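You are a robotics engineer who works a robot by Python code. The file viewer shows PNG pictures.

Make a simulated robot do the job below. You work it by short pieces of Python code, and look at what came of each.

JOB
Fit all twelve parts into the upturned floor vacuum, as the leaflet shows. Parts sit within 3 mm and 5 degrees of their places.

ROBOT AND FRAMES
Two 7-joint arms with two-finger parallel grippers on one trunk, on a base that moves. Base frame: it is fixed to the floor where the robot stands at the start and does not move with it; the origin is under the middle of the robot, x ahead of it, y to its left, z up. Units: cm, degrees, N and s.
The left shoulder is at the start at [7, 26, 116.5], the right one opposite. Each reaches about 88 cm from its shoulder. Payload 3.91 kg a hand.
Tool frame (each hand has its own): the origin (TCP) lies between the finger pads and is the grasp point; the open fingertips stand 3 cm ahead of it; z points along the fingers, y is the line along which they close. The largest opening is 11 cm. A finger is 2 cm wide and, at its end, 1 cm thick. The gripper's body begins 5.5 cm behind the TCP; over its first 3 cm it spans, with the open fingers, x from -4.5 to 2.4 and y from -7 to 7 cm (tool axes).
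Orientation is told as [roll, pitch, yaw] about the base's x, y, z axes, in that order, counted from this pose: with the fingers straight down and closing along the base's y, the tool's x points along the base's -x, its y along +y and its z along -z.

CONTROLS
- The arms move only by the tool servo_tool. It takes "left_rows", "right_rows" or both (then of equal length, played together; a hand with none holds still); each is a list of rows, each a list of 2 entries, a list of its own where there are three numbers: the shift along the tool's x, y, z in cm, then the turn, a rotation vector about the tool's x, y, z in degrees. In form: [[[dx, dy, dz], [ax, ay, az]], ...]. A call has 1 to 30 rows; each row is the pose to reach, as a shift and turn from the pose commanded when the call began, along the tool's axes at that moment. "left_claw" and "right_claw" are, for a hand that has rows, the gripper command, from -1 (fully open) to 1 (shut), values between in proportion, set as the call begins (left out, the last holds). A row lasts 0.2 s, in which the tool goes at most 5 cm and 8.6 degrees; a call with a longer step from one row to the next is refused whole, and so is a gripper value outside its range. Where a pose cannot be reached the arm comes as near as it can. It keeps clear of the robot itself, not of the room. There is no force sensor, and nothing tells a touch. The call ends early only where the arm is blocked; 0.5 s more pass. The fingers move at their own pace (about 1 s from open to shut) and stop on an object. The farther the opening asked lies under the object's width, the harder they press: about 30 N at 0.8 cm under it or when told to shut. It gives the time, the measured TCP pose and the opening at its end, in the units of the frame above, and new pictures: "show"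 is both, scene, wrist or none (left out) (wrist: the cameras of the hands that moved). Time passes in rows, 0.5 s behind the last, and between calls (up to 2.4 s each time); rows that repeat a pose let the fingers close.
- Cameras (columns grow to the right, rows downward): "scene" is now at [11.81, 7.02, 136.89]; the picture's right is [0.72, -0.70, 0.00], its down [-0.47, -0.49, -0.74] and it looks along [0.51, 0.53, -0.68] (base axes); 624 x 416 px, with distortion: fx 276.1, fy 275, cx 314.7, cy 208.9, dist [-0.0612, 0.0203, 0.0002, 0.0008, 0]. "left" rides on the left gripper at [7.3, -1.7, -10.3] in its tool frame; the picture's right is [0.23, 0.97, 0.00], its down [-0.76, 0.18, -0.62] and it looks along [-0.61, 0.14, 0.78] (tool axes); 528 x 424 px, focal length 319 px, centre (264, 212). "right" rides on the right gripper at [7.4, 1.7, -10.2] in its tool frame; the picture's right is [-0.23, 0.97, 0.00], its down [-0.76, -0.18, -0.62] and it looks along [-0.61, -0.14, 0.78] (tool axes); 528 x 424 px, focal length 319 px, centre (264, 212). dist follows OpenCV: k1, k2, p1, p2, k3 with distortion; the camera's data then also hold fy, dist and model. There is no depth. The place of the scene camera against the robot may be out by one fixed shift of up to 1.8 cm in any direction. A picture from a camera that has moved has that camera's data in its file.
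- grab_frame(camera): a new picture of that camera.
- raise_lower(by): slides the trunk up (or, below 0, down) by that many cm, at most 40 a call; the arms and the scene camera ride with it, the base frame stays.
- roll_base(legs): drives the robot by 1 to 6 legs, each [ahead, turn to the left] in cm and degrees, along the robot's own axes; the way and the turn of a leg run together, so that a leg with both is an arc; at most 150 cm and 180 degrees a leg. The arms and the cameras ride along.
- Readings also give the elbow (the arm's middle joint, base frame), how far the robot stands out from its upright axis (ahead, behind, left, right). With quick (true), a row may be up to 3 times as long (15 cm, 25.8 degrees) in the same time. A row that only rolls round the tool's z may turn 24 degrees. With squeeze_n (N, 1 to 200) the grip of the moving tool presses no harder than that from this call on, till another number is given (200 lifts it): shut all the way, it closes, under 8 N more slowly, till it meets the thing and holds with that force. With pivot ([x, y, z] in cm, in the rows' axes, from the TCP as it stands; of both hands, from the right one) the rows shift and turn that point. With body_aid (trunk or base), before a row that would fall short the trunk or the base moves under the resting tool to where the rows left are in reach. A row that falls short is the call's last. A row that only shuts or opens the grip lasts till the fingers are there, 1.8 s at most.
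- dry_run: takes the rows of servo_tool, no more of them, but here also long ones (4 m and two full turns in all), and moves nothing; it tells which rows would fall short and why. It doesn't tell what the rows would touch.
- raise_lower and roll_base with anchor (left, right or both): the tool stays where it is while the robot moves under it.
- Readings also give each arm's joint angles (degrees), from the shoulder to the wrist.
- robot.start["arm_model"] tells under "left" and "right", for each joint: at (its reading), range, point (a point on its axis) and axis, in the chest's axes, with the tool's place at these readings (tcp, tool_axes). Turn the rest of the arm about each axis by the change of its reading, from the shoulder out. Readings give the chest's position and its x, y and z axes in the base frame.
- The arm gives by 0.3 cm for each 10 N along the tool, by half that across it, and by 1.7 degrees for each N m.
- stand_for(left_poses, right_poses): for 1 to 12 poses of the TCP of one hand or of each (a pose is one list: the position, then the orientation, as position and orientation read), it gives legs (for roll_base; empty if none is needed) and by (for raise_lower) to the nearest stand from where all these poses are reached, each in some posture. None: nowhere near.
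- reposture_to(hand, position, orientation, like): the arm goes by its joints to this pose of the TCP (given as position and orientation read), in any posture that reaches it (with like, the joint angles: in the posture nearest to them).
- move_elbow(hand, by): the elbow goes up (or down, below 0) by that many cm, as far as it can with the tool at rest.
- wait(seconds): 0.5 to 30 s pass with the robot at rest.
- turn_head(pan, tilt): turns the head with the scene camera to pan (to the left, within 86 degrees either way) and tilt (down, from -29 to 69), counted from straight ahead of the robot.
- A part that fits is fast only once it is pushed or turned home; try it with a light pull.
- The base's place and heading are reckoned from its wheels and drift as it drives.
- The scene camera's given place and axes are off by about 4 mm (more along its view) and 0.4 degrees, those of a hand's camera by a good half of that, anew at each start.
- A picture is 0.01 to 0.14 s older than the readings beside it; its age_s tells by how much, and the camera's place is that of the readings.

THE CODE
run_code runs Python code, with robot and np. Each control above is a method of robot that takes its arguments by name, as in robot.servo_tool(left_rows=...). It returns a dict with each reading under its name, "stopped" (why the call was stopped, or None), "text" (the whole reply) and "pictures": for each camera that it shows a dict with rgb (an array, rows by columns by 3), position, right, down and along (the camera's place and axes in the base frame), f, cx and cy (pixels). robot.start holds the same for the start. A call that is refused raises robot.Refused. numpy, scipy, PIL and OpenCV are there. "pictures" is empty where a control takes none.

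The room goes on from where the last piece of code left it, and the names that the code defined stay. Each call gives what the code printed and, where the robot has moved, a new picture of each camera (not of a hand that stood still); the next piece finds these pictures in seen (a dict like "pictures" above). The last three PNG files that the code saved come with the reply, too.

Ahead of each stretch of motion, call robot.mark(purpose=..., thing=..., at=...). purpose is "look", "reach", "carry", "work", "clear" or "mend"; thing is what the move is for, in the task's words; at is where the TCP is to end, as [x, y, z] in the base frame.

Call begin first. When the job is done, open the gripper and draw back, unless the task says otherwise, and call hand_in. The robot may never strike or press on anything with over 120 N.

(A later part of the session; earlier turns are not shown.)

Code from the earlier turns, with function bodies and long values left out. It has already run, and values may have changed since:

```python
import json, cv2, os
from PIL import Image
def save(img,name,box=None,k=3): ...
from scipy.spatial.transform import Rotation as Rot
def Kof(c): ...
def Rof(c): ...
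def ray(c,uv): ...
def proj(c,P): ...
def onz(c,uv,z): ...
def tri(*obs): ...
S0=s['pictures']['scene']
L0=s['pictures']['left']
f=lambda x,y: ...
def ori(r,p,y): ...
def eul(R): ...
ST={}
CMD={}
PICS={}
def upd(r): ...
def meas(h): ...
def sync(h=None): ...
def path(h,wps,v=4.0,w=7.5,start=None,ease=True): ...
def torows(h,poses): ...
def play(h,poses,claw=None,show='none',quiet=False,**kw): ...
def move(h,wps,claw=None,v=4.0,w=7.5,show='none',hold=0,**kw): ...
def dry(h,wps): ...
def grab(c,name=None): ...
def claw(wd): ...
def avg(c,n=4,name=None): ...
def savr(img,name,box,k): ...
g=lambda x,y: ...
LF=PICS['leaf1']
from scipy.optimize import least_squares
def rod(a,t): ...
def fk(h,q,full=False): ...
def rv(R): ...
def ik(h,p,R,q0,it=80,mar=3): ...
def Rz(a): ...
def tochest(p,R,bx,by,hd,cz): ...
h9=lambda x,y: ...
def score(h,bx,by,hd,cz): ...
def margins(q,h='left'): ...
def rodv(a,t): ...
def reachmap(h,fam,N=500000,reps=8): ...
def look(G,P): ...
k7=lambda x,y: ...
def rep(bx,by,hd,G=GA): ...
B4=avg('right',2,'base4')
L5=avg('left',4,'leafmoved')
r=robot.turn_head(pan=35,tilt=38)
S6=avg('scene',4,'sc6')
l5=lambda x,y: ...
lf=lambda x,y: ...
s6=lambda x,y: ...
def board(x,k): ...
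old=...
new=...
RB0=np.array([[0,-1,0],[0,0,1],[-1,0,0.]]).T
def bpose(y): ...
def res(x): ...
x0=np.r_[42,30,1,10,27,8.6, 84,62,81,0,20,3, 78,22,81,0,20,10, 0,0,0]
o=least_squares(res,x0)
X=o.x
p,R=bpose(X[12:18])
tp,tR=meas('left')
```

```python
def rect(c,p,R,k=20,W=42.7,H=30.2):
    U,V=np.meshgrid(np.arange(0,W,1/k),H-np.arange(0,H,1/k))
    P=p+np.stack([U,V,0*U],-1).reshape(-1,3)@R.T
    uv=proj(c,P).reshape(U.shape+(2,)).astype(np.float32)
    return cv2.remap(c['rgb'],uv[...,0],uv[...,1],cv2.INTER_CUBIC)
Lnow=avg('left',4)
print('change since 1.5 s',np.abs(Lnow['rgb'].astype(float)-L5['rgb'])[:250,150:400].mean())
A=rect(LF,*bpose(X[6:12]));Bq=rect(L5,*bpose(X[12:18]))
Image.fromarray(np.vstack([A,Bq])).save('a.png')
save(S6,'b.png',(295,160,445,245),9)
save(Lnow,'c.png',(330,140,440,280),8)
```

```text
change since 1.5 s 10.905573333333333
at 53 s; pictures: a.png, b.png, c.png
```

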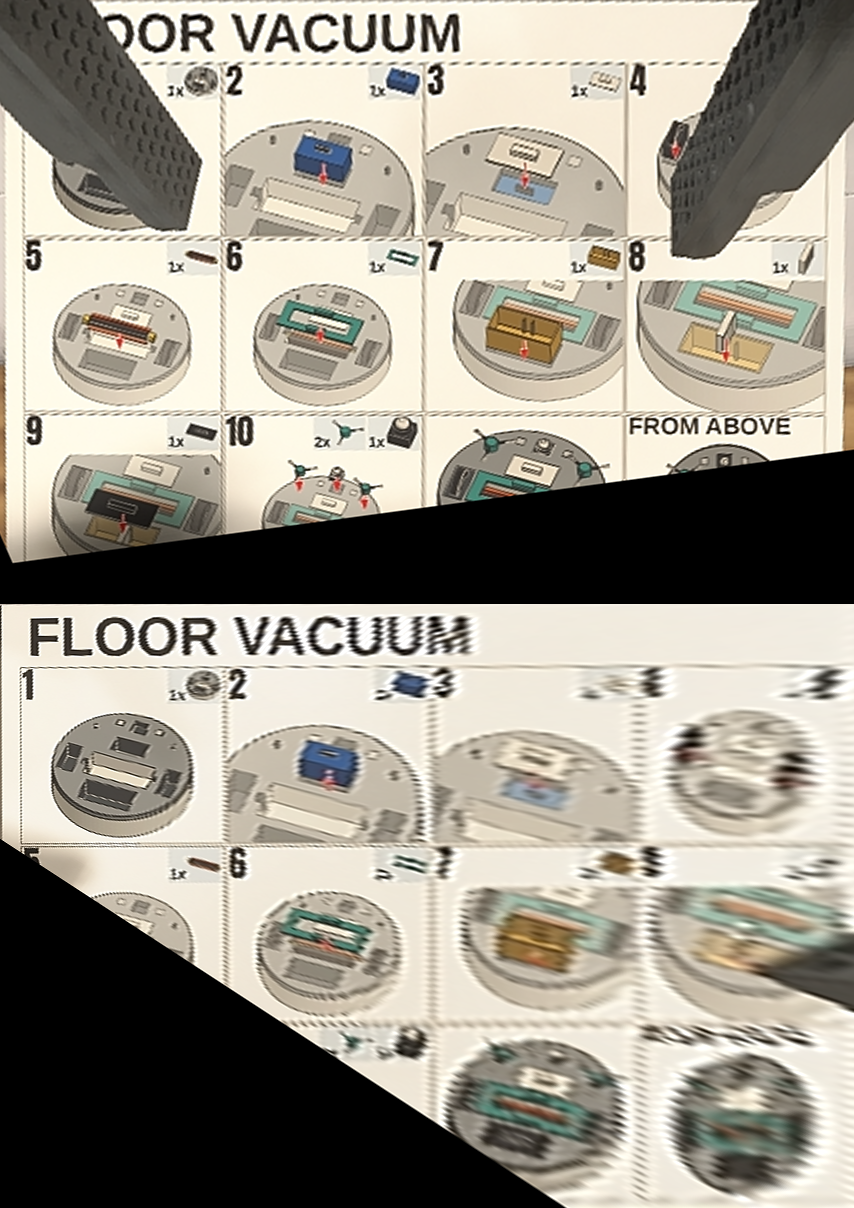

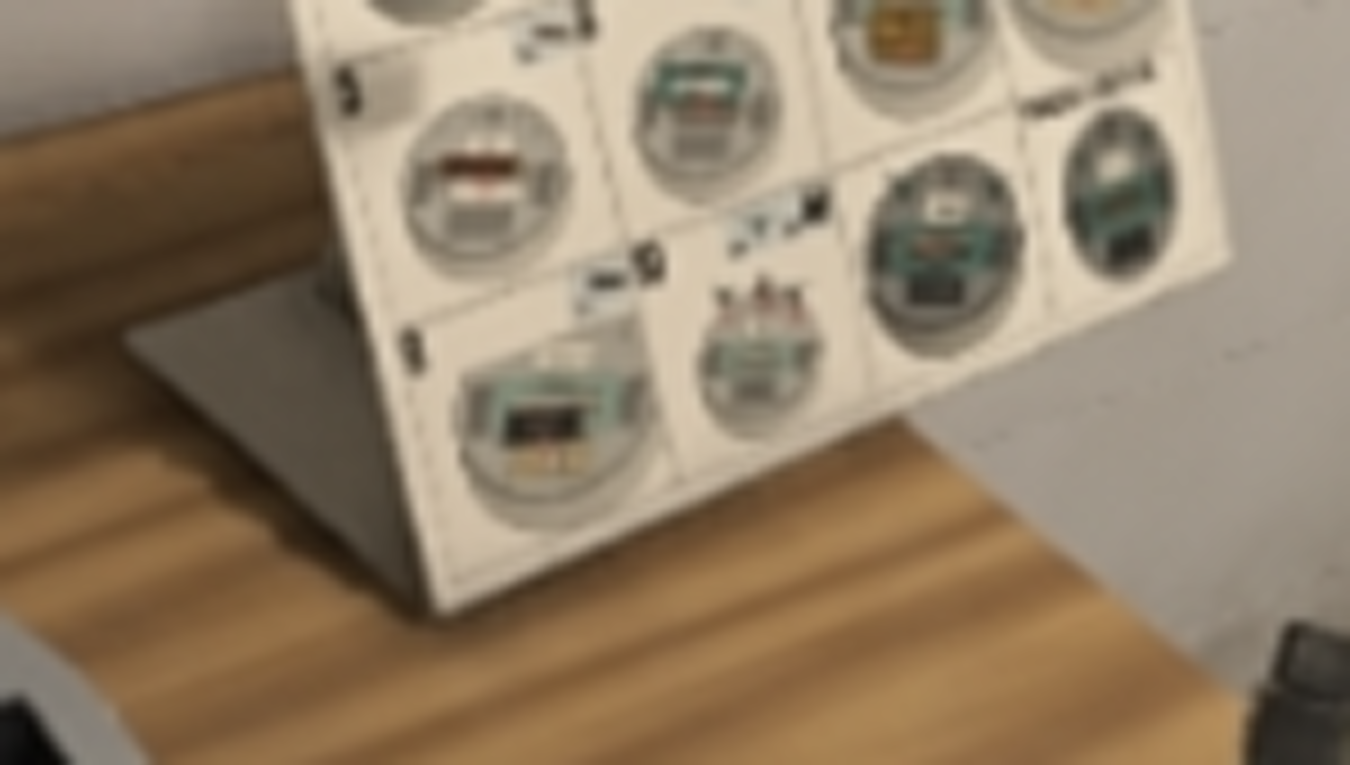

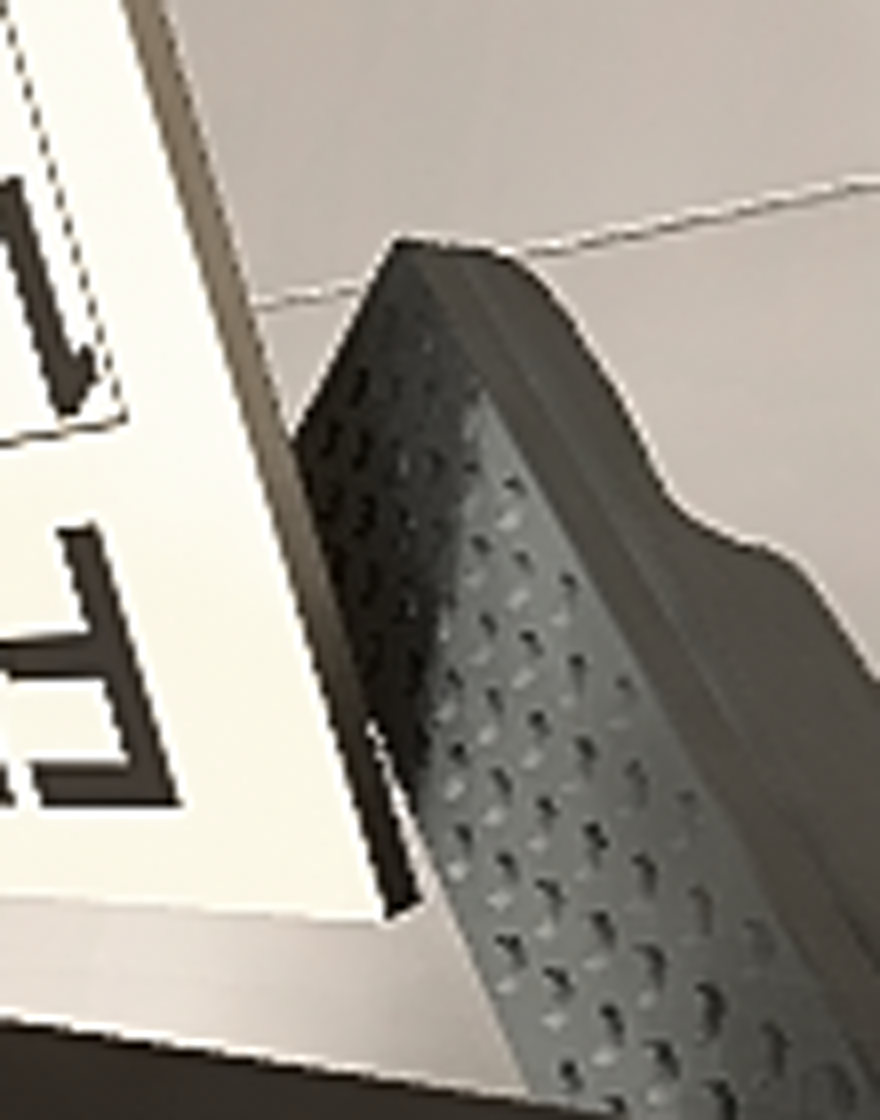

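```python
g1=cv2.cvtColor(L5['rgb'],cv2.COLOR_RGB2GRAY);g2=cv2.cvtColor(Lnow['rgb'],cv2.COLOR_RGB2GRAY)
pts=np.array([[183,240],[345,193],[250,110],[140,60],[292,11],[170,200]],np.float32)
g2n=np.clip(g2*(g1[:240,150:330].mean()/g2[:240,150:330].mean()),0,255).astype(np.uint8)
print('flow',cv2.calcOpticalFlowPyrLK(g1,g2n,pts,None)[0]-pts)
def chest():
    A=np.array(ST['chest axes']).T; u,_,vt=np.linalg.svd(A); return np.array(ST['chest position']),u@vt
def ikw(p,R,q0=None,dz=0,h='left',**k):
    c,A=chest(); return ik(h,A.T@(np.array(p,float)-c-[0,0,dz]),A.T@R,ST[h+'_joint angles'] if q0 is None else q0,**k)
def gp(y,u,v,phi):
    p,R=bpose(np.array(y,float)); U,V,N=R.T; a=np.radians(phi)
    z=np.cos(a)*U-np.sin(a)*V; yy=-N
    return p+u*U+v*V-0.17*N, np.array([np.cross(yy,z),yy,z]).T
Ynew=[71.6,24.3,80.7,0,30.1,11.25];Ymid=[80.5,36,80.7,0,30.1,4];Yend=[81.5,62.3,80.7,0,30.1,3.4]
for dz in(0,-5,-9):
  for v in(14,19,24):
    for phi in(15,35,55):
        row=''
        for Y in(Ynew,Ymid,Yend):
            q,e=ikw(*gp(Y,1.0,v,phi),dz=dz); row+=' %s e%.1f m%.0f|'%(np.round(q).astype(int),e,margins(q).min())
        print(dz,v,phi,row)
```

```text
flow [[-0.06 -0.03]
 [-0.12 -0.32]
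 [-0.19 -0.36]
 [ 0.04  0.11]
 [-0.47 -0.72]
 [ 0.02 -0.18]]
0 14 15  [-63 144   0  89  39 -14 152] e6.3 m3| [-63 123   3  75  51  21 142] e8.7 m3| [-26  79   7  67  -6  58  96] e0.0 m40|
0 14 35  [-63 144   3  81  31   6 154] e4.6 m3| [-63 127   4  67  43  39 147] e7.7 m3| [-57  96  19  62   5  65 108] e0.0 m9|
0 14 55  [-63 144  10  74  18  28 152] e4.9 m3| [-63 133   6  62  28  53 144] e7.2 m3| [-59 109  14  54 -15  74  95] e0.0 m7|
0 19 15  [-63 142  -2  78  54  -4 154] e6.5 m3| [-63 123   6  69  50  24 147] e7.2 m3| [-20  83   6  62 -11  62  97] e0.0 m46|
0 19 35  [-63 136  17  73  26  25 150] e4.9 m3| [-63 126   9  62  39  44 149] e6.5 m3| [-55  98  22  55  -4  71 105] e0.0 m11|
0 19 55  [-63 144   8  63  26  44 158] e4.8 m3| [-63 132  10  56  24  59 144] e6.4 m3| [-60 112  15  44 -15  83  96] e0.0 m6|
0 24 15  [-63 142  -5  71  56  -2 162] e4.6 m3| [-63 123   9  63  50  30 152] e6.6 m3| [  7  87 -20  56  -9  66 103] e0.0 m49|
0 24 35  [-63 141   5  63  41  26 163] e3.0 m3| [-63 126  13  55  36  49 151] e5.9 m3| [-59 102  29  45  -9  79 104] e0.0 m7|
0 24 55  [-63 142  13  56  22  51 157] e4.2 m3| [-63 131  17  49  11  67 136] e6.5 m3| [-63 114  16  34  -4  92 107] e0.4 m3|
-5 14 15  [-63 144   0  85  45 -13 153] e3.2 m3| [-63 124   4  72  51  21 147] e5.3 m3| [-31  78  29  69 -32  55  84] e0.0 m35|
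-5 14 35  [-63 144 -11  72  51   9 168] e6.4 m3| [-63 127   9  64  39  42 148] e4.5 m3| [-32  95  12  63 -29  65  88] e0.0 m34|
-5 14 55  [-63 144  12  67  19  36 155] e2.6 m3| [-63 132  11  57  24  59 144] e4.7 m3| [-47 111   8  55 -26  76  88] e0.0 m19|
-5 19 15  [-63 143  -4  76  54  -5 159] e2.6 m3| [-63 124   8  65  49  25 151] e3.9 m3| [-26  83  26  63 -34  59  86] e0.0 m40|
-5 19 35  [-63 140  10  68  33  22 158] e0.7 m3| [-63 126  15  57  35  49 150] e4.0 m3| [-37 100  15  56 -25  72  92] e0.0 m29|
-5 19 55  [-63 143  14  58  22  49 158] e2.4 m3| [-63 132  17  50  16  67 141] e4.7 m3| [-51 115   8  45 -21  86  93] e0.0 m15|
-5 24 15  [-63 138   6  71  46   2 158] e0.0 m3| [-63 123  13  58  48  33 155] e4.0 m3| [-25  89  20  57 -23  66  97] e0.0 m41|
-5 24 35  [-63 138  13  59  33  31 162] e0.1 m3| [-63 123  30  53  13  56 138] e3.7 m3| [-45 105  20  45 -20  81  98] e0.0 m21|
-5 24 55  [-63 142  19  50  18  58 157] e2.5 m3| [-63 133  23  42   2  71 132] e4.6 m3| [-60 117  14  28  -9  99 105] e0.0 m6|
-9 14 15  [-63 144 -11  80  58 -15 161] e5.4 m3| [-63 126   2  67  58  21 154] e3.8 m3| [-30  78  38  70 -45  52  80] e0.0 m36|
-9 14 35  [-63 138  15  72  28  21 153] e0.0 m3| [-63 126  14  60  35  46 149] e2.4 m3| [-27  96  16  61 -45  65  79] e0.0 m39|
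-9 14 55  [-63 144  15  61  20  44 158] e1.1 m3| [-63 133  14  52  23  63 146] e3.0 m3| [-41 113   5  55 -32  79  85] e0.0 m25|
-9 19 15  [-63 132  20  79  33   3 147] e0.0 m3| [-63 126   4  59  58  25 162] e3.1 m3| [-27  85  35  63 -45  58  82] e0.0 m39|
-9 19 35  [-63 132  32  69  10  30 144] e0.0 m3| [-63 126  18  52  34  52 153] e2.2 m3| [-31 103  14  54 -36  74  87] e0.0 m35|
-9 19 55  [-63 143  18  52  20  54 160] e1.0 m3| [-63 133  20  45  15  71 143] e3.4 m3| [-46 117   4  44 -25  90  92] e0.0 m20|
-9 24 15  [-63 126  34  76  20  12 142] e0.0 m3| [-63 118  31  60  28  39 144] e2.3 m3| [-25  92  28  55 -37  65  90] e0.0 m41|
-9 24 35  [-63 131  42  62  -1  38 139] e0.0 m3| [-63 126  31  46  14  62 141] e2.6 m3| [-39 108  17  43 -26  84  96] e0.0 m27|
-9 24 55  [-63 142  32  45  -5  63 142] e1.4 m3| [-63 135  30  36 -16  78 120] e4.4 m3| [-57 119  12  25  -8 103 109] e0.0 m9|
at 53 s; pictures: none, as the robot has not moved
```

```python
bx,by=ST['chest position'][:2]
for hd in(-58.7,-70,-80,-90):
  for cz in(116.4,110):
    for v,phi in((15,20),(19,30),(23,35)):
        row='';q=np.array(ST['left_joint angles'])
        for Y in(Ynew,Ymid,[81,49,80.7,0,30.1,3.4],Yend):
            q,e=ik('left',*tochest(*gp(Y,1.0,v,phi),bx,by,hd,cz),q); row+=' %s e%.1f m%.0f|'%(np.round(q).astype(int),e,margins(q).min())
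        print(hd,cz,v,phi,row)
print('B')
for v,phi in((15,20),(19,30),(23,35)):
    row='';q=np.array([80,30,-60,70,0,20,0])
    for Y in(Ynew,Ymid,[81,49,80.7,0,30.1,3.4],Yend):
        q,e=ik('left',*tochest(*gp(Y,1.0,v,phi),bx,by,-58.7,116.4),q); row+=' %s e%.1f m%.0f|'%(np.round(q).astype(int),e,margins(q).min())
    print(v,phi,row)
```

```text
-58.7 116.4 15 20  [-63 144   1  86  38  -9 154] e5.3 m3| [-63 125   5  73  44  24 143] e7.1 m3| [-63 110   4  70  53  37 140] e4.4 m3| [-18  85  -8  65   1  61 103] e0.0 m48|
-58.7 116.4 19 30  [-63 143  -1  71  47  13 161] e5.2 m3| [-63 128   3  62  49  36 154] e6.9 m3| [-63 111  15  62  35  52 137] e2.5 m3| [-59  96  26  57   8  69 113] e0.0 m7|
-58.7 116.4 23 35  [-63 144  -1  64  47  23 168] e3.8 m3| [-63 126  15  57  32  50 147] e6.1 m3| [-63 112  23  55  21  62 132] e2.0 m3| [-59 101  27  48  -1  77 110] e0.0 m7|
-58.7 110 15 20  [-63 144 -14  77  58  -9 165] e7.2 m3| [-63 127   2  65  56  27 155] e5.0 m3| [-63 107  16  67  41  42 139] e0.1 m3| [-16  96 -27  66  40  57 135] e0.0 m37|
-58.7 110 19 30  [-63 141   6  68  40  16 162] e0.1 m3| [-63 122  24  60  26  46 143] e3.5 m3| [-60 108  29  60  14  58 128] e0.0 m6| [-20  99  -5  61  -3  70 110] e0.0 m45|
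-58.7 110 23 35  [-63 135  25  63  19  34 151] e0.0 m3| [-63 123  34  54   5  57 131] e3.5 m3| [-62 113  36  49  -3  70 119] e0.0 m4| [-38 104  12  49 -11  80 107] e0.0 m28|
-70 116.4 15 20  [-63 113  17  88  29   5 132] e2.8 m3| [-63 108   1  67  53  29 145] e3.6 m3| [-27  92 -26  65  47  45 135] e0.0 m37| [-48  82 -13  43  78  57 160] e0.0 m6|
-70 116.4 19 30  [-62 114  21  79  19  18 136] e0.0 m4| [-63 108  12  58  37  46 143] e1.6 m3| [-18  96 -27  60  30  57 132] e0.0 m40| [-33  84 -13  34  72  79 166] e0.0 m6|
-70 116.4 23 35  [-58 113  28  74   5  29 133] e0.0 m8| [-63 109  22  51  22  57 137] e1.0 m3| [-23  98 -11  54   8  67 120] e0.0 m43| [ 46  99 -82  50  11  80 117] e0.0 m35|
-70 110 15 20  [-57 111  19  89  24   5 132] e0.0 m9| [-56 101  18  70  27  37 132] e0.0 m10| [ -2 100 -53  70  50  43 141] e0.0 m31| [  67  105 -115   64   50   60  140] e0.0 m32|
-70 110 19 30  [-51 110  26  83   3  21 132] e0.0 m15| [-53 104  25  61   6  52 125] e0.0 m13| [ 24  89 -18  54 -61  53  72] e0.0 m23| [ 20  96 -33  38 -75  78  47] e0.0 m9|
-70 110 23 35  [-49 112  31  75  -8  31 130] e0.0 m17| [-56 109  32  49  -6  63 121] e0.0 m10| [-14 101  -3  53 -28  69  98] e0.0 m46| [ 12 102 -37  42 -43  86  76] e0.0 m29|
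-80 116.4 15 20  [-33  82  10  91   4  10 111] e0.0 m33| [-37  73  35  68 -26  41  90] e0.0 m29| [-49  64  62  62 -56  47  65] e0.0 m17| [-63  67  67  37 -81  66  33] e0.7 m3|
-80 116.4 19 30  [-26  82  21  85 -24  18 107] e0.0 m40| [-26  83  27  55 -45  48  81] e0.0 m39| [-50  81  58  37 -79  54  46] e0.0 m5| [-63  63  84  50 -81  44  45] e4.0 m3|
-80 116.4 23 35  [-23  88  22  78 -32  26 108] e0.0 m43| [-26  94  12  48 -33  61  93] e0.0 m40| [-10  94  -9  29 -69  78  53] e0.0 m15| [ 36  94 -85  17 -57 108  50] e0.0 m7|
-80 110 15 20  [-27  74  30  95 -24   7 105] e0.0 m39| [-31  72  50  69 -50  34  81] e0.0 m34| [-49  65  76  63 -70  40  65] e0.0 m14| [-63  59  90  55 -81  47  50] e1.8 m3|
-80 110 19 30  [-21  82  32  86 -40  16 106] e0.0 m44| [-25  86  38  52 -61  44  75] e0.0 m23| [-63  77  86  49 -81  43  56] e1.0 m3| [-63  59  97  61 -81  37  57] e5.5 m3|
-80 110 23 35  [-17  90  27  77 -45  25 107] e0.0 m39| [-22  98  16  44 -48  62  86] e0.0 m36| [  4 100 -22  32 -69  80  58] e0.0 m15| [ 38 106 -76  32 -50  99  63] e0.0 m16|
-90 116.4 15 20  [-33  54  54  91 -40   8  87] e0.0 m33| [-43  61  66  60 -58  37  66] e0.0 m23| [-62  57  77  52 -67  52  53] e0.0 m4| [-63  46  91  49 -81  46  40] e4.0 m3|
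-90 116.4 19 30  [-32  63  60  83 -58  11  88] e0.0 m26| [-52  77  68  38 -74  45  55] e0.0 m10| [-63  62  88  47 -81  39  48] e2.4 m3| [-63  45  99  57 -81  34  47] e7.1 m3|
-90 116.4 23 35  [-33  70  64  74 -67  15  86] e0.0 m17| [-63  80  86  37 -78  37  53] e2.5 m3| [-63  69  97  38 -80  28  42] e7.5 m3| [-63  46 104  59 -81  28  51] e9.5 m3|
-90 110 15 20  [-29  56  63  94 -52   3  92] e0.0 m32| [-46  63  79  63 -67  31  69] e0.0 m17| [-63  58  93  52 -81  43  52] e0.1 m3| [-63  43 102  61 -81  40  52] e4.8 m3|
-90 110 19 30  [-31  66  69  84 -66   9  92] e0.0 m18| [-63  78  90  41 -81  37  57] e0.3 m3| [-63  58 100  59 -81  32  60] e3.9 m3| [-63  44 108  65 -81  31  57] e8.4 m3|
-90 110 23 35  [-33  75  73  72 -75  12  89] e0.0 m9| [-63  77  98  45 -81  28  62] e3.3 m3| [-63  59 105  60 -81  27  63] e6.7 m3| [-63  45 112  66 -81  27  60] e11.0 m3|
B
15 20  [ 48  51 -41  73 -30   6  90] e0.0 m54| [ 56  58 -48  51 -40  36  78] e0.0 m44| [ 35  72 -35  62 -36  45  81] e0.0 m48| [-13  82   0  63 -24  60  86] e0.0 m53|
19 30  [ 63  51 -48  63 -46  12  89] e0.0 m38| [ 82  52 -82  30 -49  52  76] e0.0 m28| [ 76  69 -76  45 -54  54  71] e0.0 m30| [ 83  81 -94  46 -53  68  66] e0.0 m31|
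23 35  [ 75  48 -55  51 -57  17  86] e0.0 m27| [  91   48 -112   23  -27   70   99] e0.0 m21| [  97   64 -112   36  -44   69   81] e0.0 m34| [ 107   72 -131   34  -48   82   69] e0.0 m16|
at 53 s; pictures: none, as the robot has not moved
```

```python
sync('left');p,R=CMD['left']
robot.mark(purpose='mend',thing='leaflet',at=(p+[1.0,4,0]).round(1).tolist())
move('left',[(p+[1.0,4,0],R)],v=0.5)
L6=avg('left',4,'leafsettle');S7=avg('scene',4,'sc7')
save(L6,'a.png',(80,0,480,300),3); save(S7,'b.png',(295,95,445,245),7)
print(ST['left_joint angles'])
```

```text
left t 55.4 at [ 81.88  28.5  105.9 ] [  0.2 -42.1 -63.3] err [ 0.19 -0.08  0.1 ] 0.0 w 11.02
[-51.8, 136.7, 34.0, 83.3, -29.6, 4.8, 130.2]
at 55 s; pictures: scene, left, a.png, b.png
```

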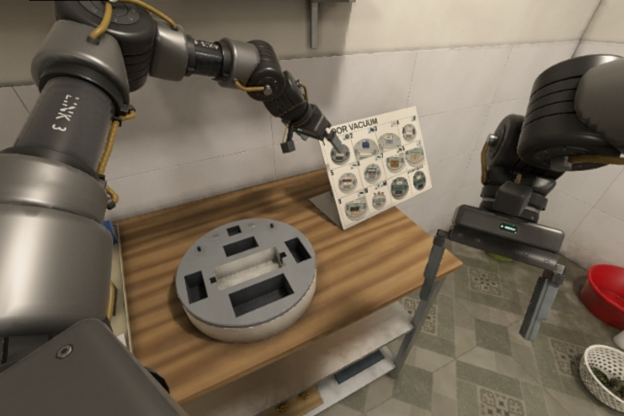

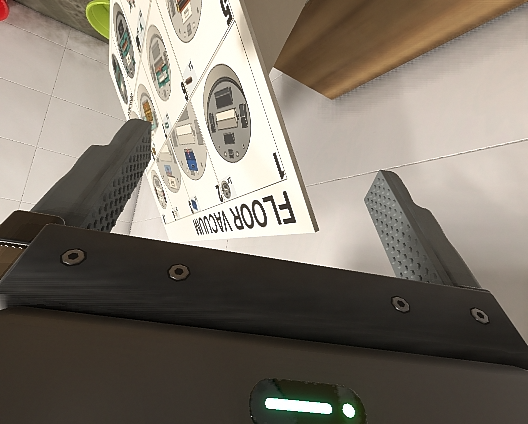

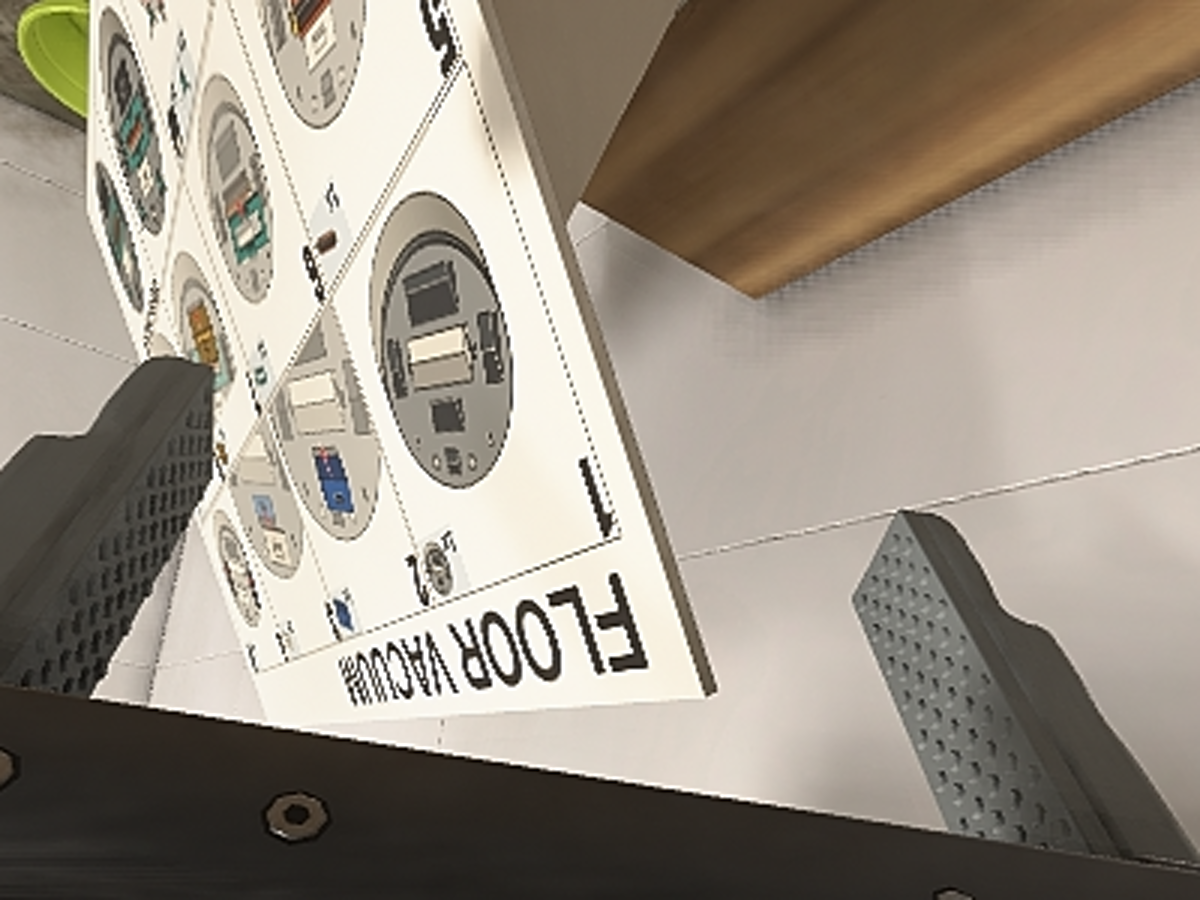

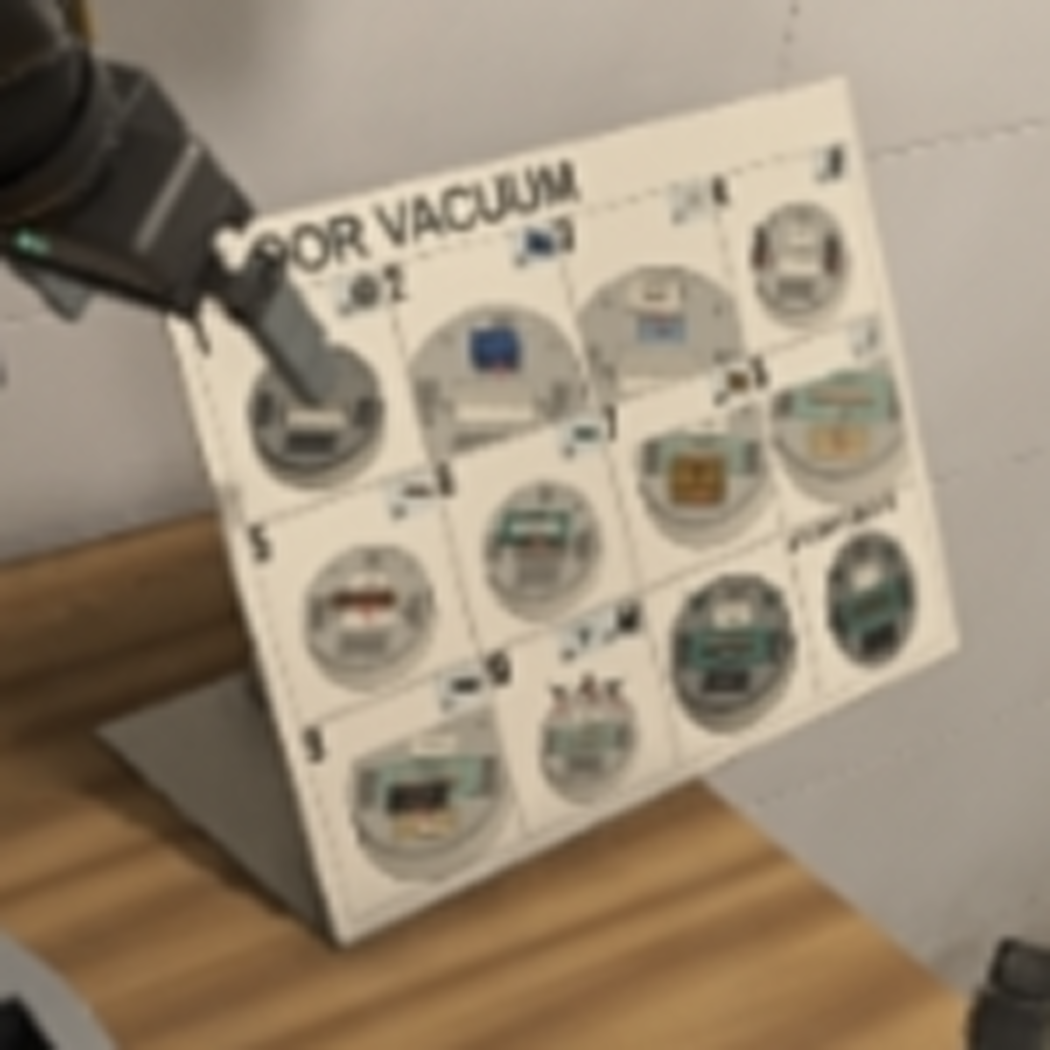

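```python
s7=lambda x,y:(295+x/7-.43,95+y/7-.43)
new=[(S7,'BL',s7(343,948)),(S7,'BR',s7(960,647)),(S7,'TR',s7(843,76))]+[(L6,k,l5(*v)) for k,v in {'TL':(706,697),'TR':(274,728),'BR':(86,208),(0,0):(620,537),(0,1):(465,62),(1,1):(322,301),(2,1):(259,416),(4,0):(258,671)}.items()]
o=least_squares(res,X);X=o.x;print(o.cost,X[:6],X[6:12],X[12:18],X[18:]);print(o.fun[-26:])
Ynew=X[12:18].copy()
pa,Ra=gp(Yend,-1,24,30);print(pa,eul(Ra))
p,R=CMD['left']
for tgt in([82,50,104],[82,58,104],[80,64,104]):
    print(tgt); dry('left',[(p+[0,8,0],R),(tgt,Ra)])
    for sd in([63,51,-48,63,-46,12,89],ST['left_joint angles']):
        q,e=ikw(tgt,Ra,sd);print(q,e)
```

```text
20.05346329189701 [41.93 29.81  0.98  9.9  26.77  8.58] [82.28 62.75 80.76 -0.36 29.87  3.46] [71.34 24.32 80.77 -0.32 30.39 10.27] [ 0.71  0.22 -0.89]
[ 2.05  0.27  1.48 -0.46  0.59  0.4   0.1   0.71 -1.08 -0.59 -0.24  0.43  0.03  0.52 -1.25 -0.39  2.17 -0.82  1.91 -1.1  -0.57  0.87  0.71  0.22
 -0.89 -0.71]
[ 93.6   64.02 101.38] [-49.22 -48.52 -45.62]
[82, 50, 104]
every row is in reach
[ 40.06  87.47 -36.16  86.31 -39.82  39.    97.48] 1.879026480443052e-05
[-24.76  92.74  20.63  87.61 -28.24  41.06 103.31] 0.0001349334419339685
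[82, 58, 104]
every row is in reach
[ 37.46 101.6  -53.77  89.87 -13.31  49.55 106.99] 2.6497454259996962e-05
[-25.42  80.29  43.96  83.51 -63.96  39.66  82.02] 3.8166110741822566e-05
[80, 64, 104]
every row is in reach
[ 41.14 110.01 -68.57  94.11   1.02  53.45 110.82] 6.721672528765031e-06
[-39.64  74.16  65.48  85.79 -75.45  39.66  75.79] 5.379611008956487e-05
at 55 s; pictures: scene
```

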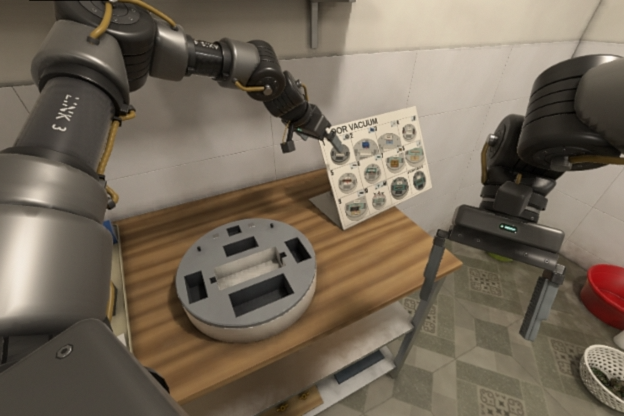

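```python
p,R=CMD['left']; Pg,Rg=gp(Ynew,1.0,19,30)
robot.mark(purpose='mend',thing='leaflet',at=[81,49,103])
move('left',[(p+[0,6,0],R),([81,49,103],Rg)])
print(ST['left_joint angles'],ST['left_elbow'])
q0=np.array(ST['left_joint angles']);c,A=chest()
Ppre=Pg-9*Rg[:,2]+[0,0,0]
for tgt in([81,49,103],Ppre):
    q1,e=ikw(tgt,Rg,[60,60,-50,70,-40,25,90]);print(tgt,q1,e)
    print(np.array([c+A@fk('left',q0+(q1-q0)*t)[0] for t in np.linspace(0,1,7)]))
```

```text
left t 57.5 at [ 81.1   49.01 103.02] [-49.8 -48.5 -38.1] err [0.1  0.01 0.02] 0.1 w 11.02
[-29.4, 88.1, 28.8, 94.8, -29.7, 28.5, 106.9] [66.5, 91.21, 115.2]
[81, 49, 103] [ 36.7   91.53 -42.05  95.21 -23.47  29.47 109.52] 2.7961833905804925e-05
[[ 81.04  49.   103.07]
 [ 80.8   48.55 103.02]
 [ 80.65  48.27 103.02]
 [ 80.62  48.19 103.05]
 [ 80.67  48.3  103.07]
 [ 80.81  48.58 103.07]
 [ 81.    49.   103.  ]]
[ 81.93  33.28 100.92] [ 61.17  64.42 -48.72  76.48 -44.74  17.04  97.49] 1.9093745367199575e-06
[[ 81.04  49.   103.07]
 [ 83.26  49.96 101.53]
 [ 84.38  49.17  99.73]
 [ 84.57  46.6   98.31]
 [ 84.03  42.65  97.82]
 [ 83.04  37.96  98.65]
 [ 81.93  33.28 100.92]]
at 57 s; pictures: scene, left
```

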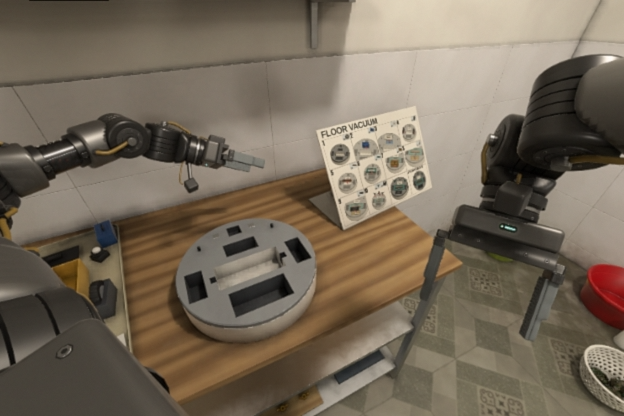

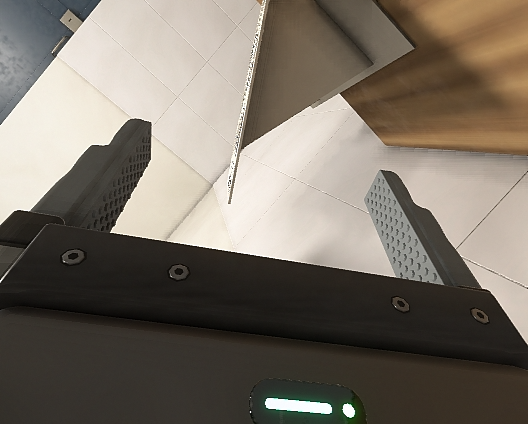

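```python
L7=avg('left',3,'leafedge');S8=avg('scene',6,'sc8')
pb,Rb=bpose(Ynew)
for uv in[(372,65),(414,49),(311,106)]:
    P=onz(L7,uv,81.1);print(P,'u',(P-pb)@Rb[:,0])
im=L7['rgb'].copy();im=cv2.resize(im,None,fx=3,fy=3,interpolation=cv2.INTER_CUBIC)
for k in['TL','TR','BL','BR',(0,1),(0,0)]:
    uv=proj(L7,pb+Rb@board(X[:6],k))[0]*3+1;cv2.circle(im,tuple(int(x) for x in uv),4,(255,0,0),1)
Image.fromarray(im[:700,500:1400]).save('a.png')
dry('left',path('left',[(Ppre,Rg),(Pg,Rg)]))
```

```text
[90.42 20.08 81.1 ] u 7.622368305704191
[89.88 28.57 81.1 ] u -0.8234812834550397
[ 96.46 -11.19  81.1 ] u 39.4674011963707
every row is in reach
at 57 s; pictures: scene, a.png
```

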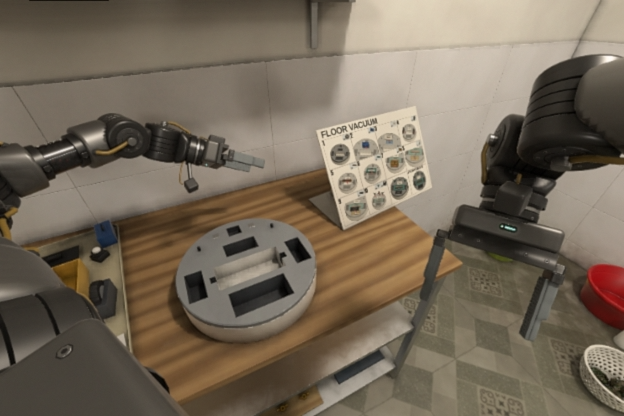

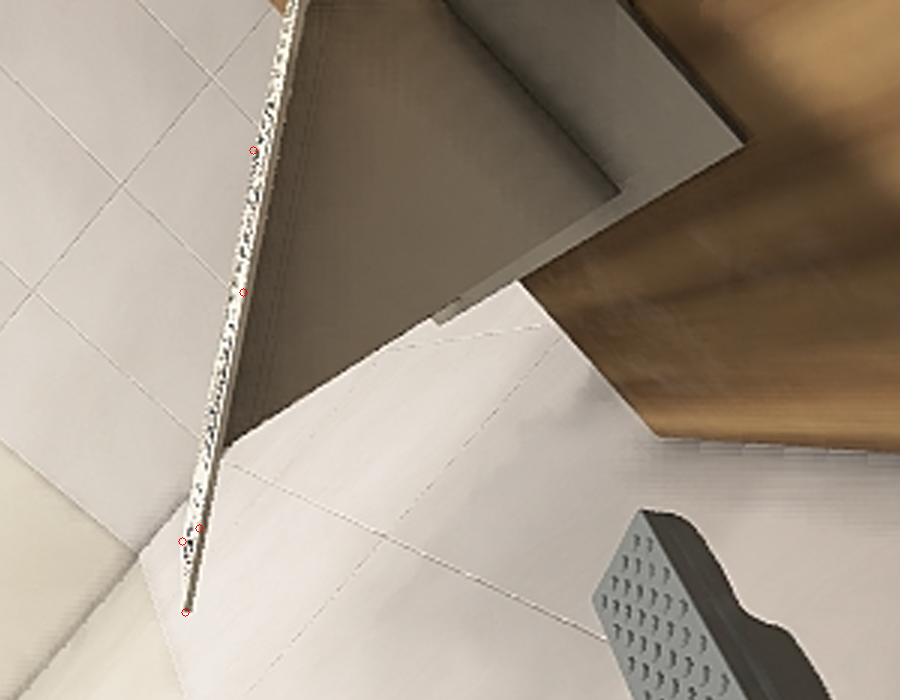

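```python
robot.mark(purpose='mend',thing='leaflet',at=Pg.round(1).tolist())
Pp=Pg-6*Rg[:,2]
move('left',[(Ppre,Rg),(Pp,Rg)],claw=claw(4.0))
print(ST['left_joint angles'],ST['left_elbow'])
L8=avg('left',3,'leafpre')
def mark_pts(c,Ps,name,box=None,k=3,lines=None,col=(255,0,0)):
    box=box or (0,0,c['rgb'].shape[1],c['rgb'].shape[0])
    im=cv2.resize(c['rgb'][box[1]:box[3],box[0]:box[2]],None,fx=k,fy=k,interpolation=cv2.INTER_CUBIC).copy()
    T=lambda P:(proj(c,P)-box[:2]+.5)*k-.5
    if len(Ps):
        for uv in T(Ps): cv2.circle(im,tuple(int(round(x*16)) for x in uv),48,col,1,cv2.LINE_AA,4)
    for L in lines or []:
        cv2.polylines(im,[np.round(T(L)*16).astype(np.int32)],False,col,1,cv2.LINE_AA,4)
    Image.fromarray(im).save(name)
mark_pts(L8,[Pg],'a.png',(100,0,450,300),3,lines=[[pb,pb+Rb[:,1]*X[1],pb+Rb[:,1]*X[1]+Rb[:,0]*X[0]]])
```

```text
left t 59.2 at [81.82 30.57 99.77] [-49.8 -48.4 -38.3] err [ 0.16 -0.01  0.13] 0.2 w 3.96
[-66.9, 124.7, 27.0, 75.9, 21.1, 22.7, 139.1] [70.01, 70.83, 122.81]
at 59 s; pictures: scene, left, a.png
```

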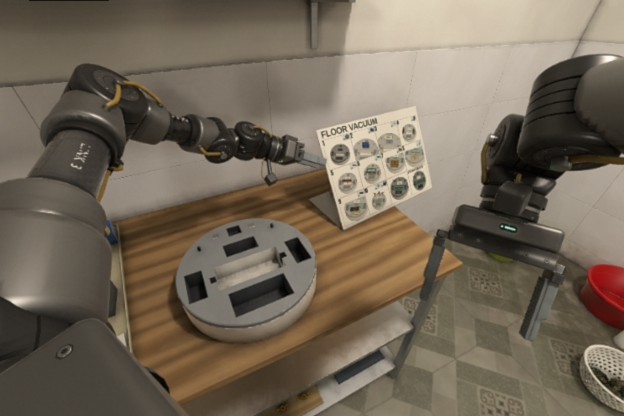

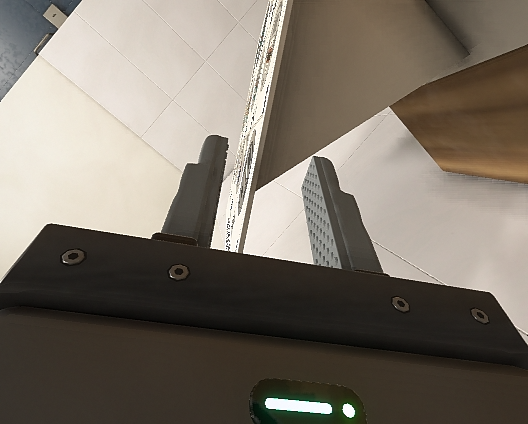

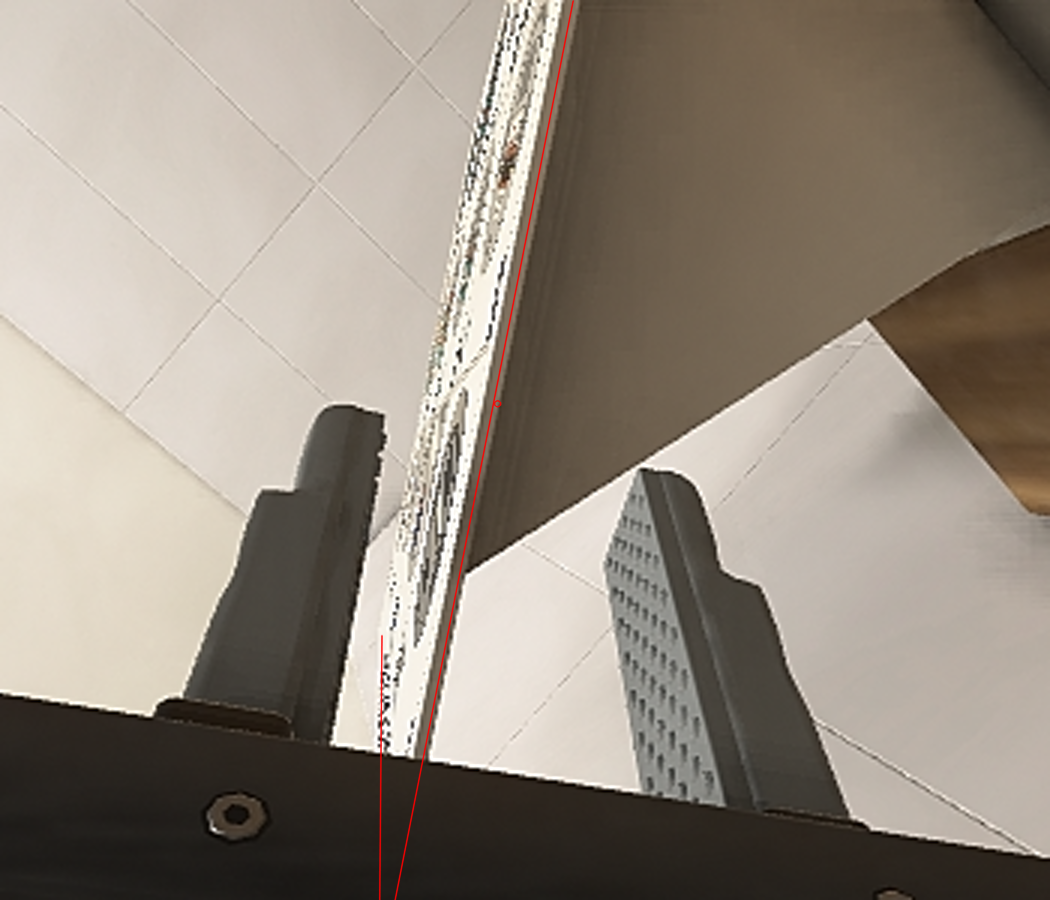

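```python
print(ST['chest position'])
Pg2=Pg+0.08*Rb[:,2]
def carry_pose(bl,yaw):
    Rr=Rz(yaw-Ynew[5]); return np.array(bl)+Rr@(Pg2-Ynew[:3]),Rr@Rg
z0=Ynew[2]
WP=[carry_pose([74,29,z0],8),carry_pose([80.6,37,z0+.2],4),carry_pose([81.6,50,z0+.2],3.4),carry_pose([81.3,62.3,z0],3.4)]
r=dry('left',path('left',[(Pg2,Rg)]+WP,v=2.5))
# vacuum outline and wall
for uv in[(176,281),(316,262),(250,218),(245,327)]: print(onz(S8,uv,88))
print('table back edge',onz(L8,(443,172),80.7),onz(L8,(527,183),80.7),onz(S8,(120,222),80.7),onz(S8,(325,170),80.7))
```

```text
[6.81, 66.6, 116.5]
left hand would fall short: row 2, 3, 4, 5, 6, 7, 8, 9, 10, 11, 12, 13, 14, 15, 16, 17 (row 2: joint 1 at its end (1 is at the shoulder); short by 2.0 cm and 0.0 degrees; another posture of the arm reaches the last pose; with body_aid the robot looks for a place from which the rows are in reach)
[65.37 71.01 88.  ]
[58.   40.27 88.  ]
[80.24 50.62 88.  ]
[48.61 59.3  88.  ]
table back edge [107.88   5.37  80.7 ] [106.71  17.52  80.7 ] [104.53  89.02  80.7 ] [107.17  14.14  80.7 ]
at 59 s; pictures: scene
```

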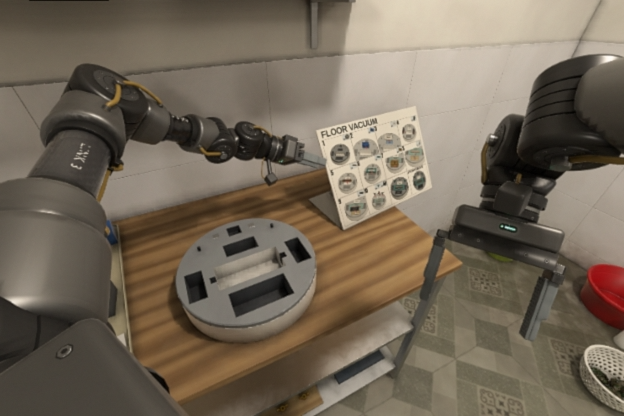

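```python
robot.mark(purpose='mend',thing='leaflet',at=[81.5,36,103])
move('left',[([81,48,104],Rg)])
q0=np.array(ST['left_joint angles']);c,A=chest();print(q0)
tgt=[81.5,36,103]
q1,e=ikw(tgt,Rg,[65,64,-52,76,-44,17,97]);print(q1,e)
print(np.array([c+A@fk('left',q0+(q1-q0)*t)[0] for t in np.linspace(0,1,7)]))
r=robot.reposture_to(hand='left',position=tgt,orientation=eul(Rg).tolist(),like=q1.tolist());upd(r);sync('left');print(r['text'])
r=dry('left',path('left',[(Ppre,Rg),(Pg2,Rg)]+WP,v=2.5))
```

```text
left t 61.5 at [ 80.85  48.08 104.18] [-49.8 -48.4 -38.1] err [-0.15  0.08  0.18] 0.2 w 3.96
[-11.4 105.5 -13.7  96.3   4.6  30.3 124. ]
[ 61.98  69.55 -49.33  82.11 -44.33  18.1  101.54] 2.559250118376371e-06
[[ 80.84  48.04 104.16]
 [ 83.78  49.83 103.5 ]
 [ 85.41  49.99 102.21]
 [ 85.86  48.32 100.96]
 [ 85.26  45.05 100.39]
 [ 83.75  40.7  100.99]
 [ 81.5   36.   103.  ]]
time_s: 64.7
left_position: [81.48, 36.1, 102.99]
left_orientation: [-50.0, -48.5, -38.0]
left_grip_width: 3.96
left_joint angles: [60.1, 69.0, -46.4, 81.6, -45.6, 18.0, 100.5]
left_elbow: [69.83, 79.28, 110.18]
right_position: [28.43, 30.51, 107.03]
right_orientation: [0.0, 37.9, -51.0]
right_grip_width: 11.03
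right_joint angles: [130.2, -10.4, -134.2, 85.1, -34.1, 80.9, -173.2]
right_elbow: [10.81, 26.59, 138.42]
trunk travel left (down, up): [-67.5, 26.5]
robot x, y, heading: [6.73, 66.6, -58.7]
stands out: [68.3, 28.4, 67.6, 32.6]
chest position: [6.76, 66.56, 116.41]
chest axes: [[0.5152, -0.8571, -0.0003], [0.8571, 0.5152, -0.0003], [0.0004, 0.0, 1.0]]
head pan, tilt: [35.0, 38.0]
every row is in reach
at 65 s; pictures: scene, left
```

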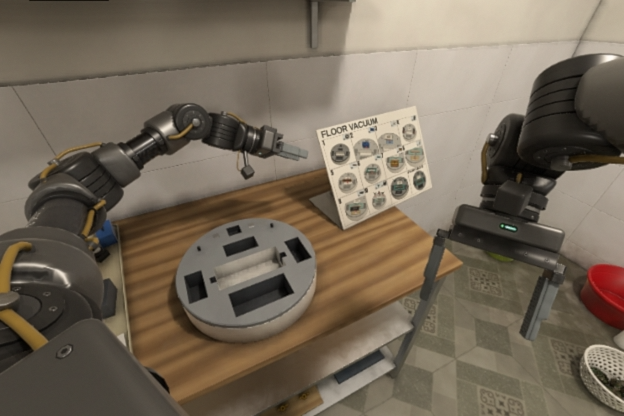

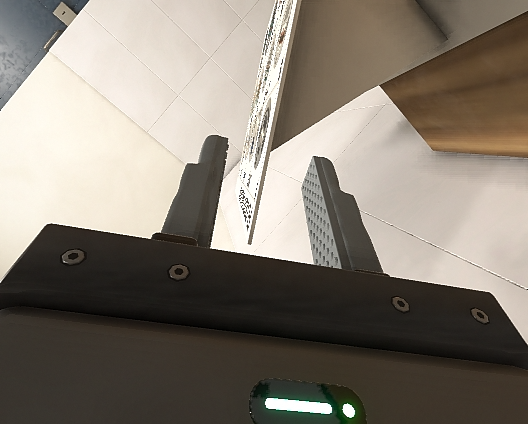

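```python
def corr(c,hd):
    d=dict(c); d['position']=np.array(c['position'])+Rz(hd)@X[18:21]; return d
S8c=corr(S8,-58.7);S0c=corr(PICS['sc1'],0)
save(S8,'a.png',(165,205,335,350),7)
def circ(P):
    P=np.array(P)[:,:2];A=np.c_[2*P,np.ones(len(P))];x=np.linalg.lstsq(A,(P**2).sum(1),rcond=None)[0];return x[:2],np.sqrt(x[2]+x[:2]@x[:2])
l0=lambda x,y:(150+x/4-.375,80+y/4-.375)
for z in(87.5,88.5):
    print(z,'L0',circ([onz(L0,l0(*u),z) for u in[(62,480),(110,655),(150,290),(300,175),(500,140),(700,190),(850,320),(888,590),(745,748)]]),[onz(L0,l0(*u),z)[:2] for u in[(357,220),(740,273)]])
    print(z,'S0',circ([onz(S0c,f(*u),z) for u in[(492,470),(560,585),(750,637),(950,590),(1015,490),(930,370),(750,328),(570,375)]]),[onz(S0c,f(*u),z)[:2] for u in[(690,601),(533,510)]])
    print(z,'S8',circ([onz(S8c,u,z) for u in[(176,281),(316,262),(250,218),(245,327),(196,240),(296,232),(300,305),(195,314)]]),[onz(S8c,u,z)[:2] for u in[(294,292),(235,316)]])
```

```text
87.5 L0 (array([63.32, 53.7 ]), np.float64(15.477819512635909)) [array([51.4 , 46.78]), array([50.42, 58.83])]
87.5 S0 (array([64.34, 53.57]), np.float64(15.918015196339795)) [array([52.33, 47.01]), array([51.49, 59.17])]
87.5 S8 (array([64.45, 54.64]), np.float64(16.0462188759179)) [array([52.58, 47.52]), array([51.97, 60.07])]
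88.5 L0 (array([62.52, 53.48]), np.float64(15.052954854040381)) [array([50.93, 46.76]), array([49.97, 58.48])]
88.5 S0 (array([63.27, 52.62]), np.float64(15.589829935209384)) [array([51.51, 46.19]), array([50.69, 58.1 ])]
88.5 S8 (array([63.54, 54.7 ]), np.float64(15.72062640469102)) [array([51.9 , 47.72]), array([51.31, 60.02])]
at 65 s; pictures: a.png
```

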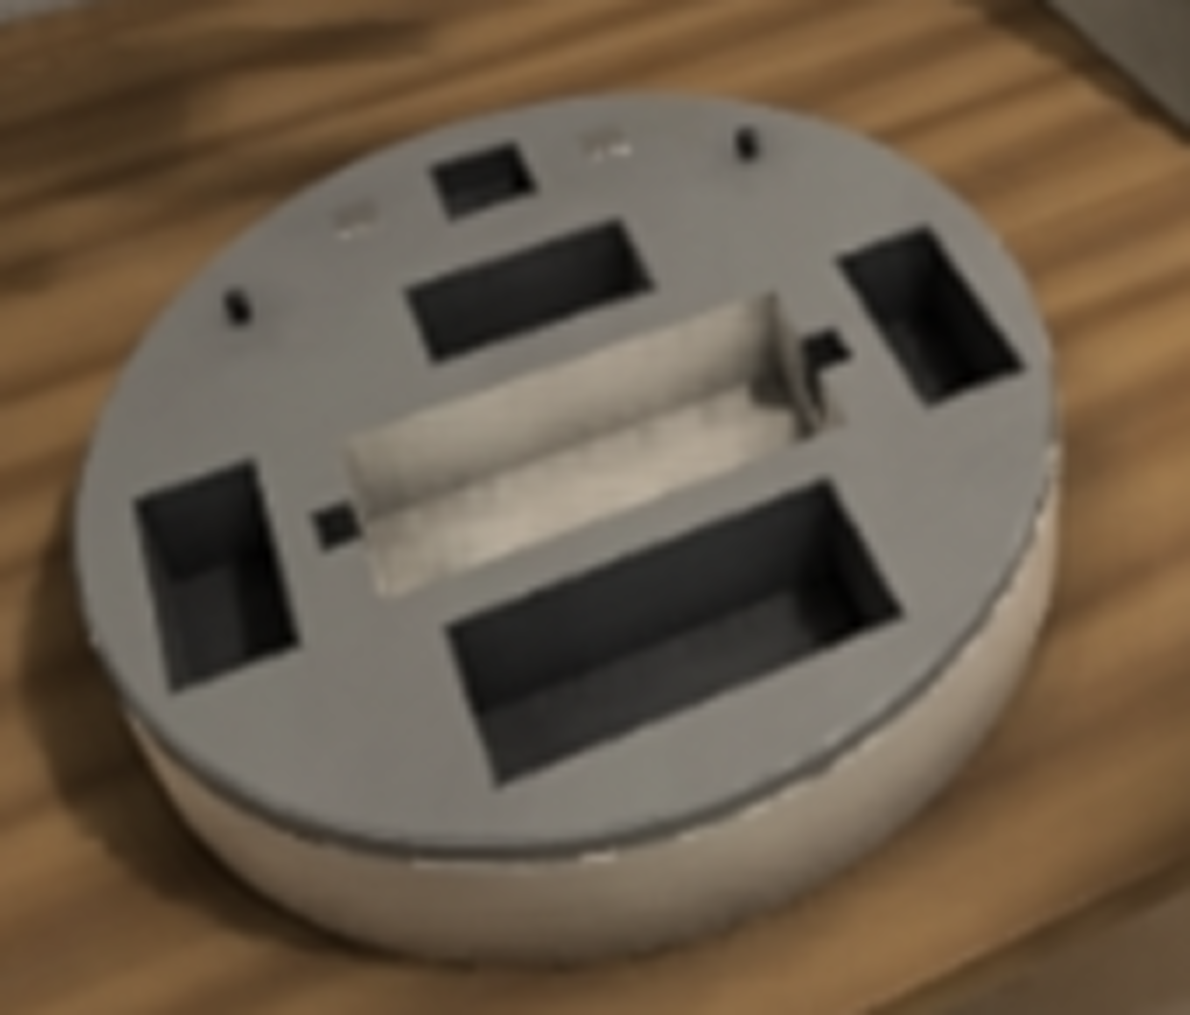

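```python
robot.mark(purpose='mend',thing='leaflet',at=Pg2.round(1).tolist())
move('left',[(Ppre,Rg),(Pg2,Rg)],v=3)
print(ST['left_joint angles'],ST['left_elbow'])
play('left',[CMD['left']]*2,claw=1,squeeze_n=35)
WP=[carry_pose([74.5,29,z0],8),carry_pose([83.0,38,z0+.15],3.8),carry_pose([83.3,52,z0+.15],3.5),carry_pose([82.8,63,z0],3.5)]
r=dry('left',path('left',WP,v=2.5))
```

```text
left t 66.4 at [81.12 25.08 97.32] [-49.5 -48.6 -38.4] err [ 0.08 -0.09  0.2 ] 0.2 w 3.96
[64.9, 51.8, -52.1, 63.5, -44.0, 14.2, 91.3] [69.27, 67.92, 107.3]
left t 67.3 at [81.1  24.97 97.38] [-49.5 -48.7 -38.5] err [ 0.06 -0.2   0.26] 0.3 w 0.28
every row is in reach
at 67 s; pictures: scene, left
```

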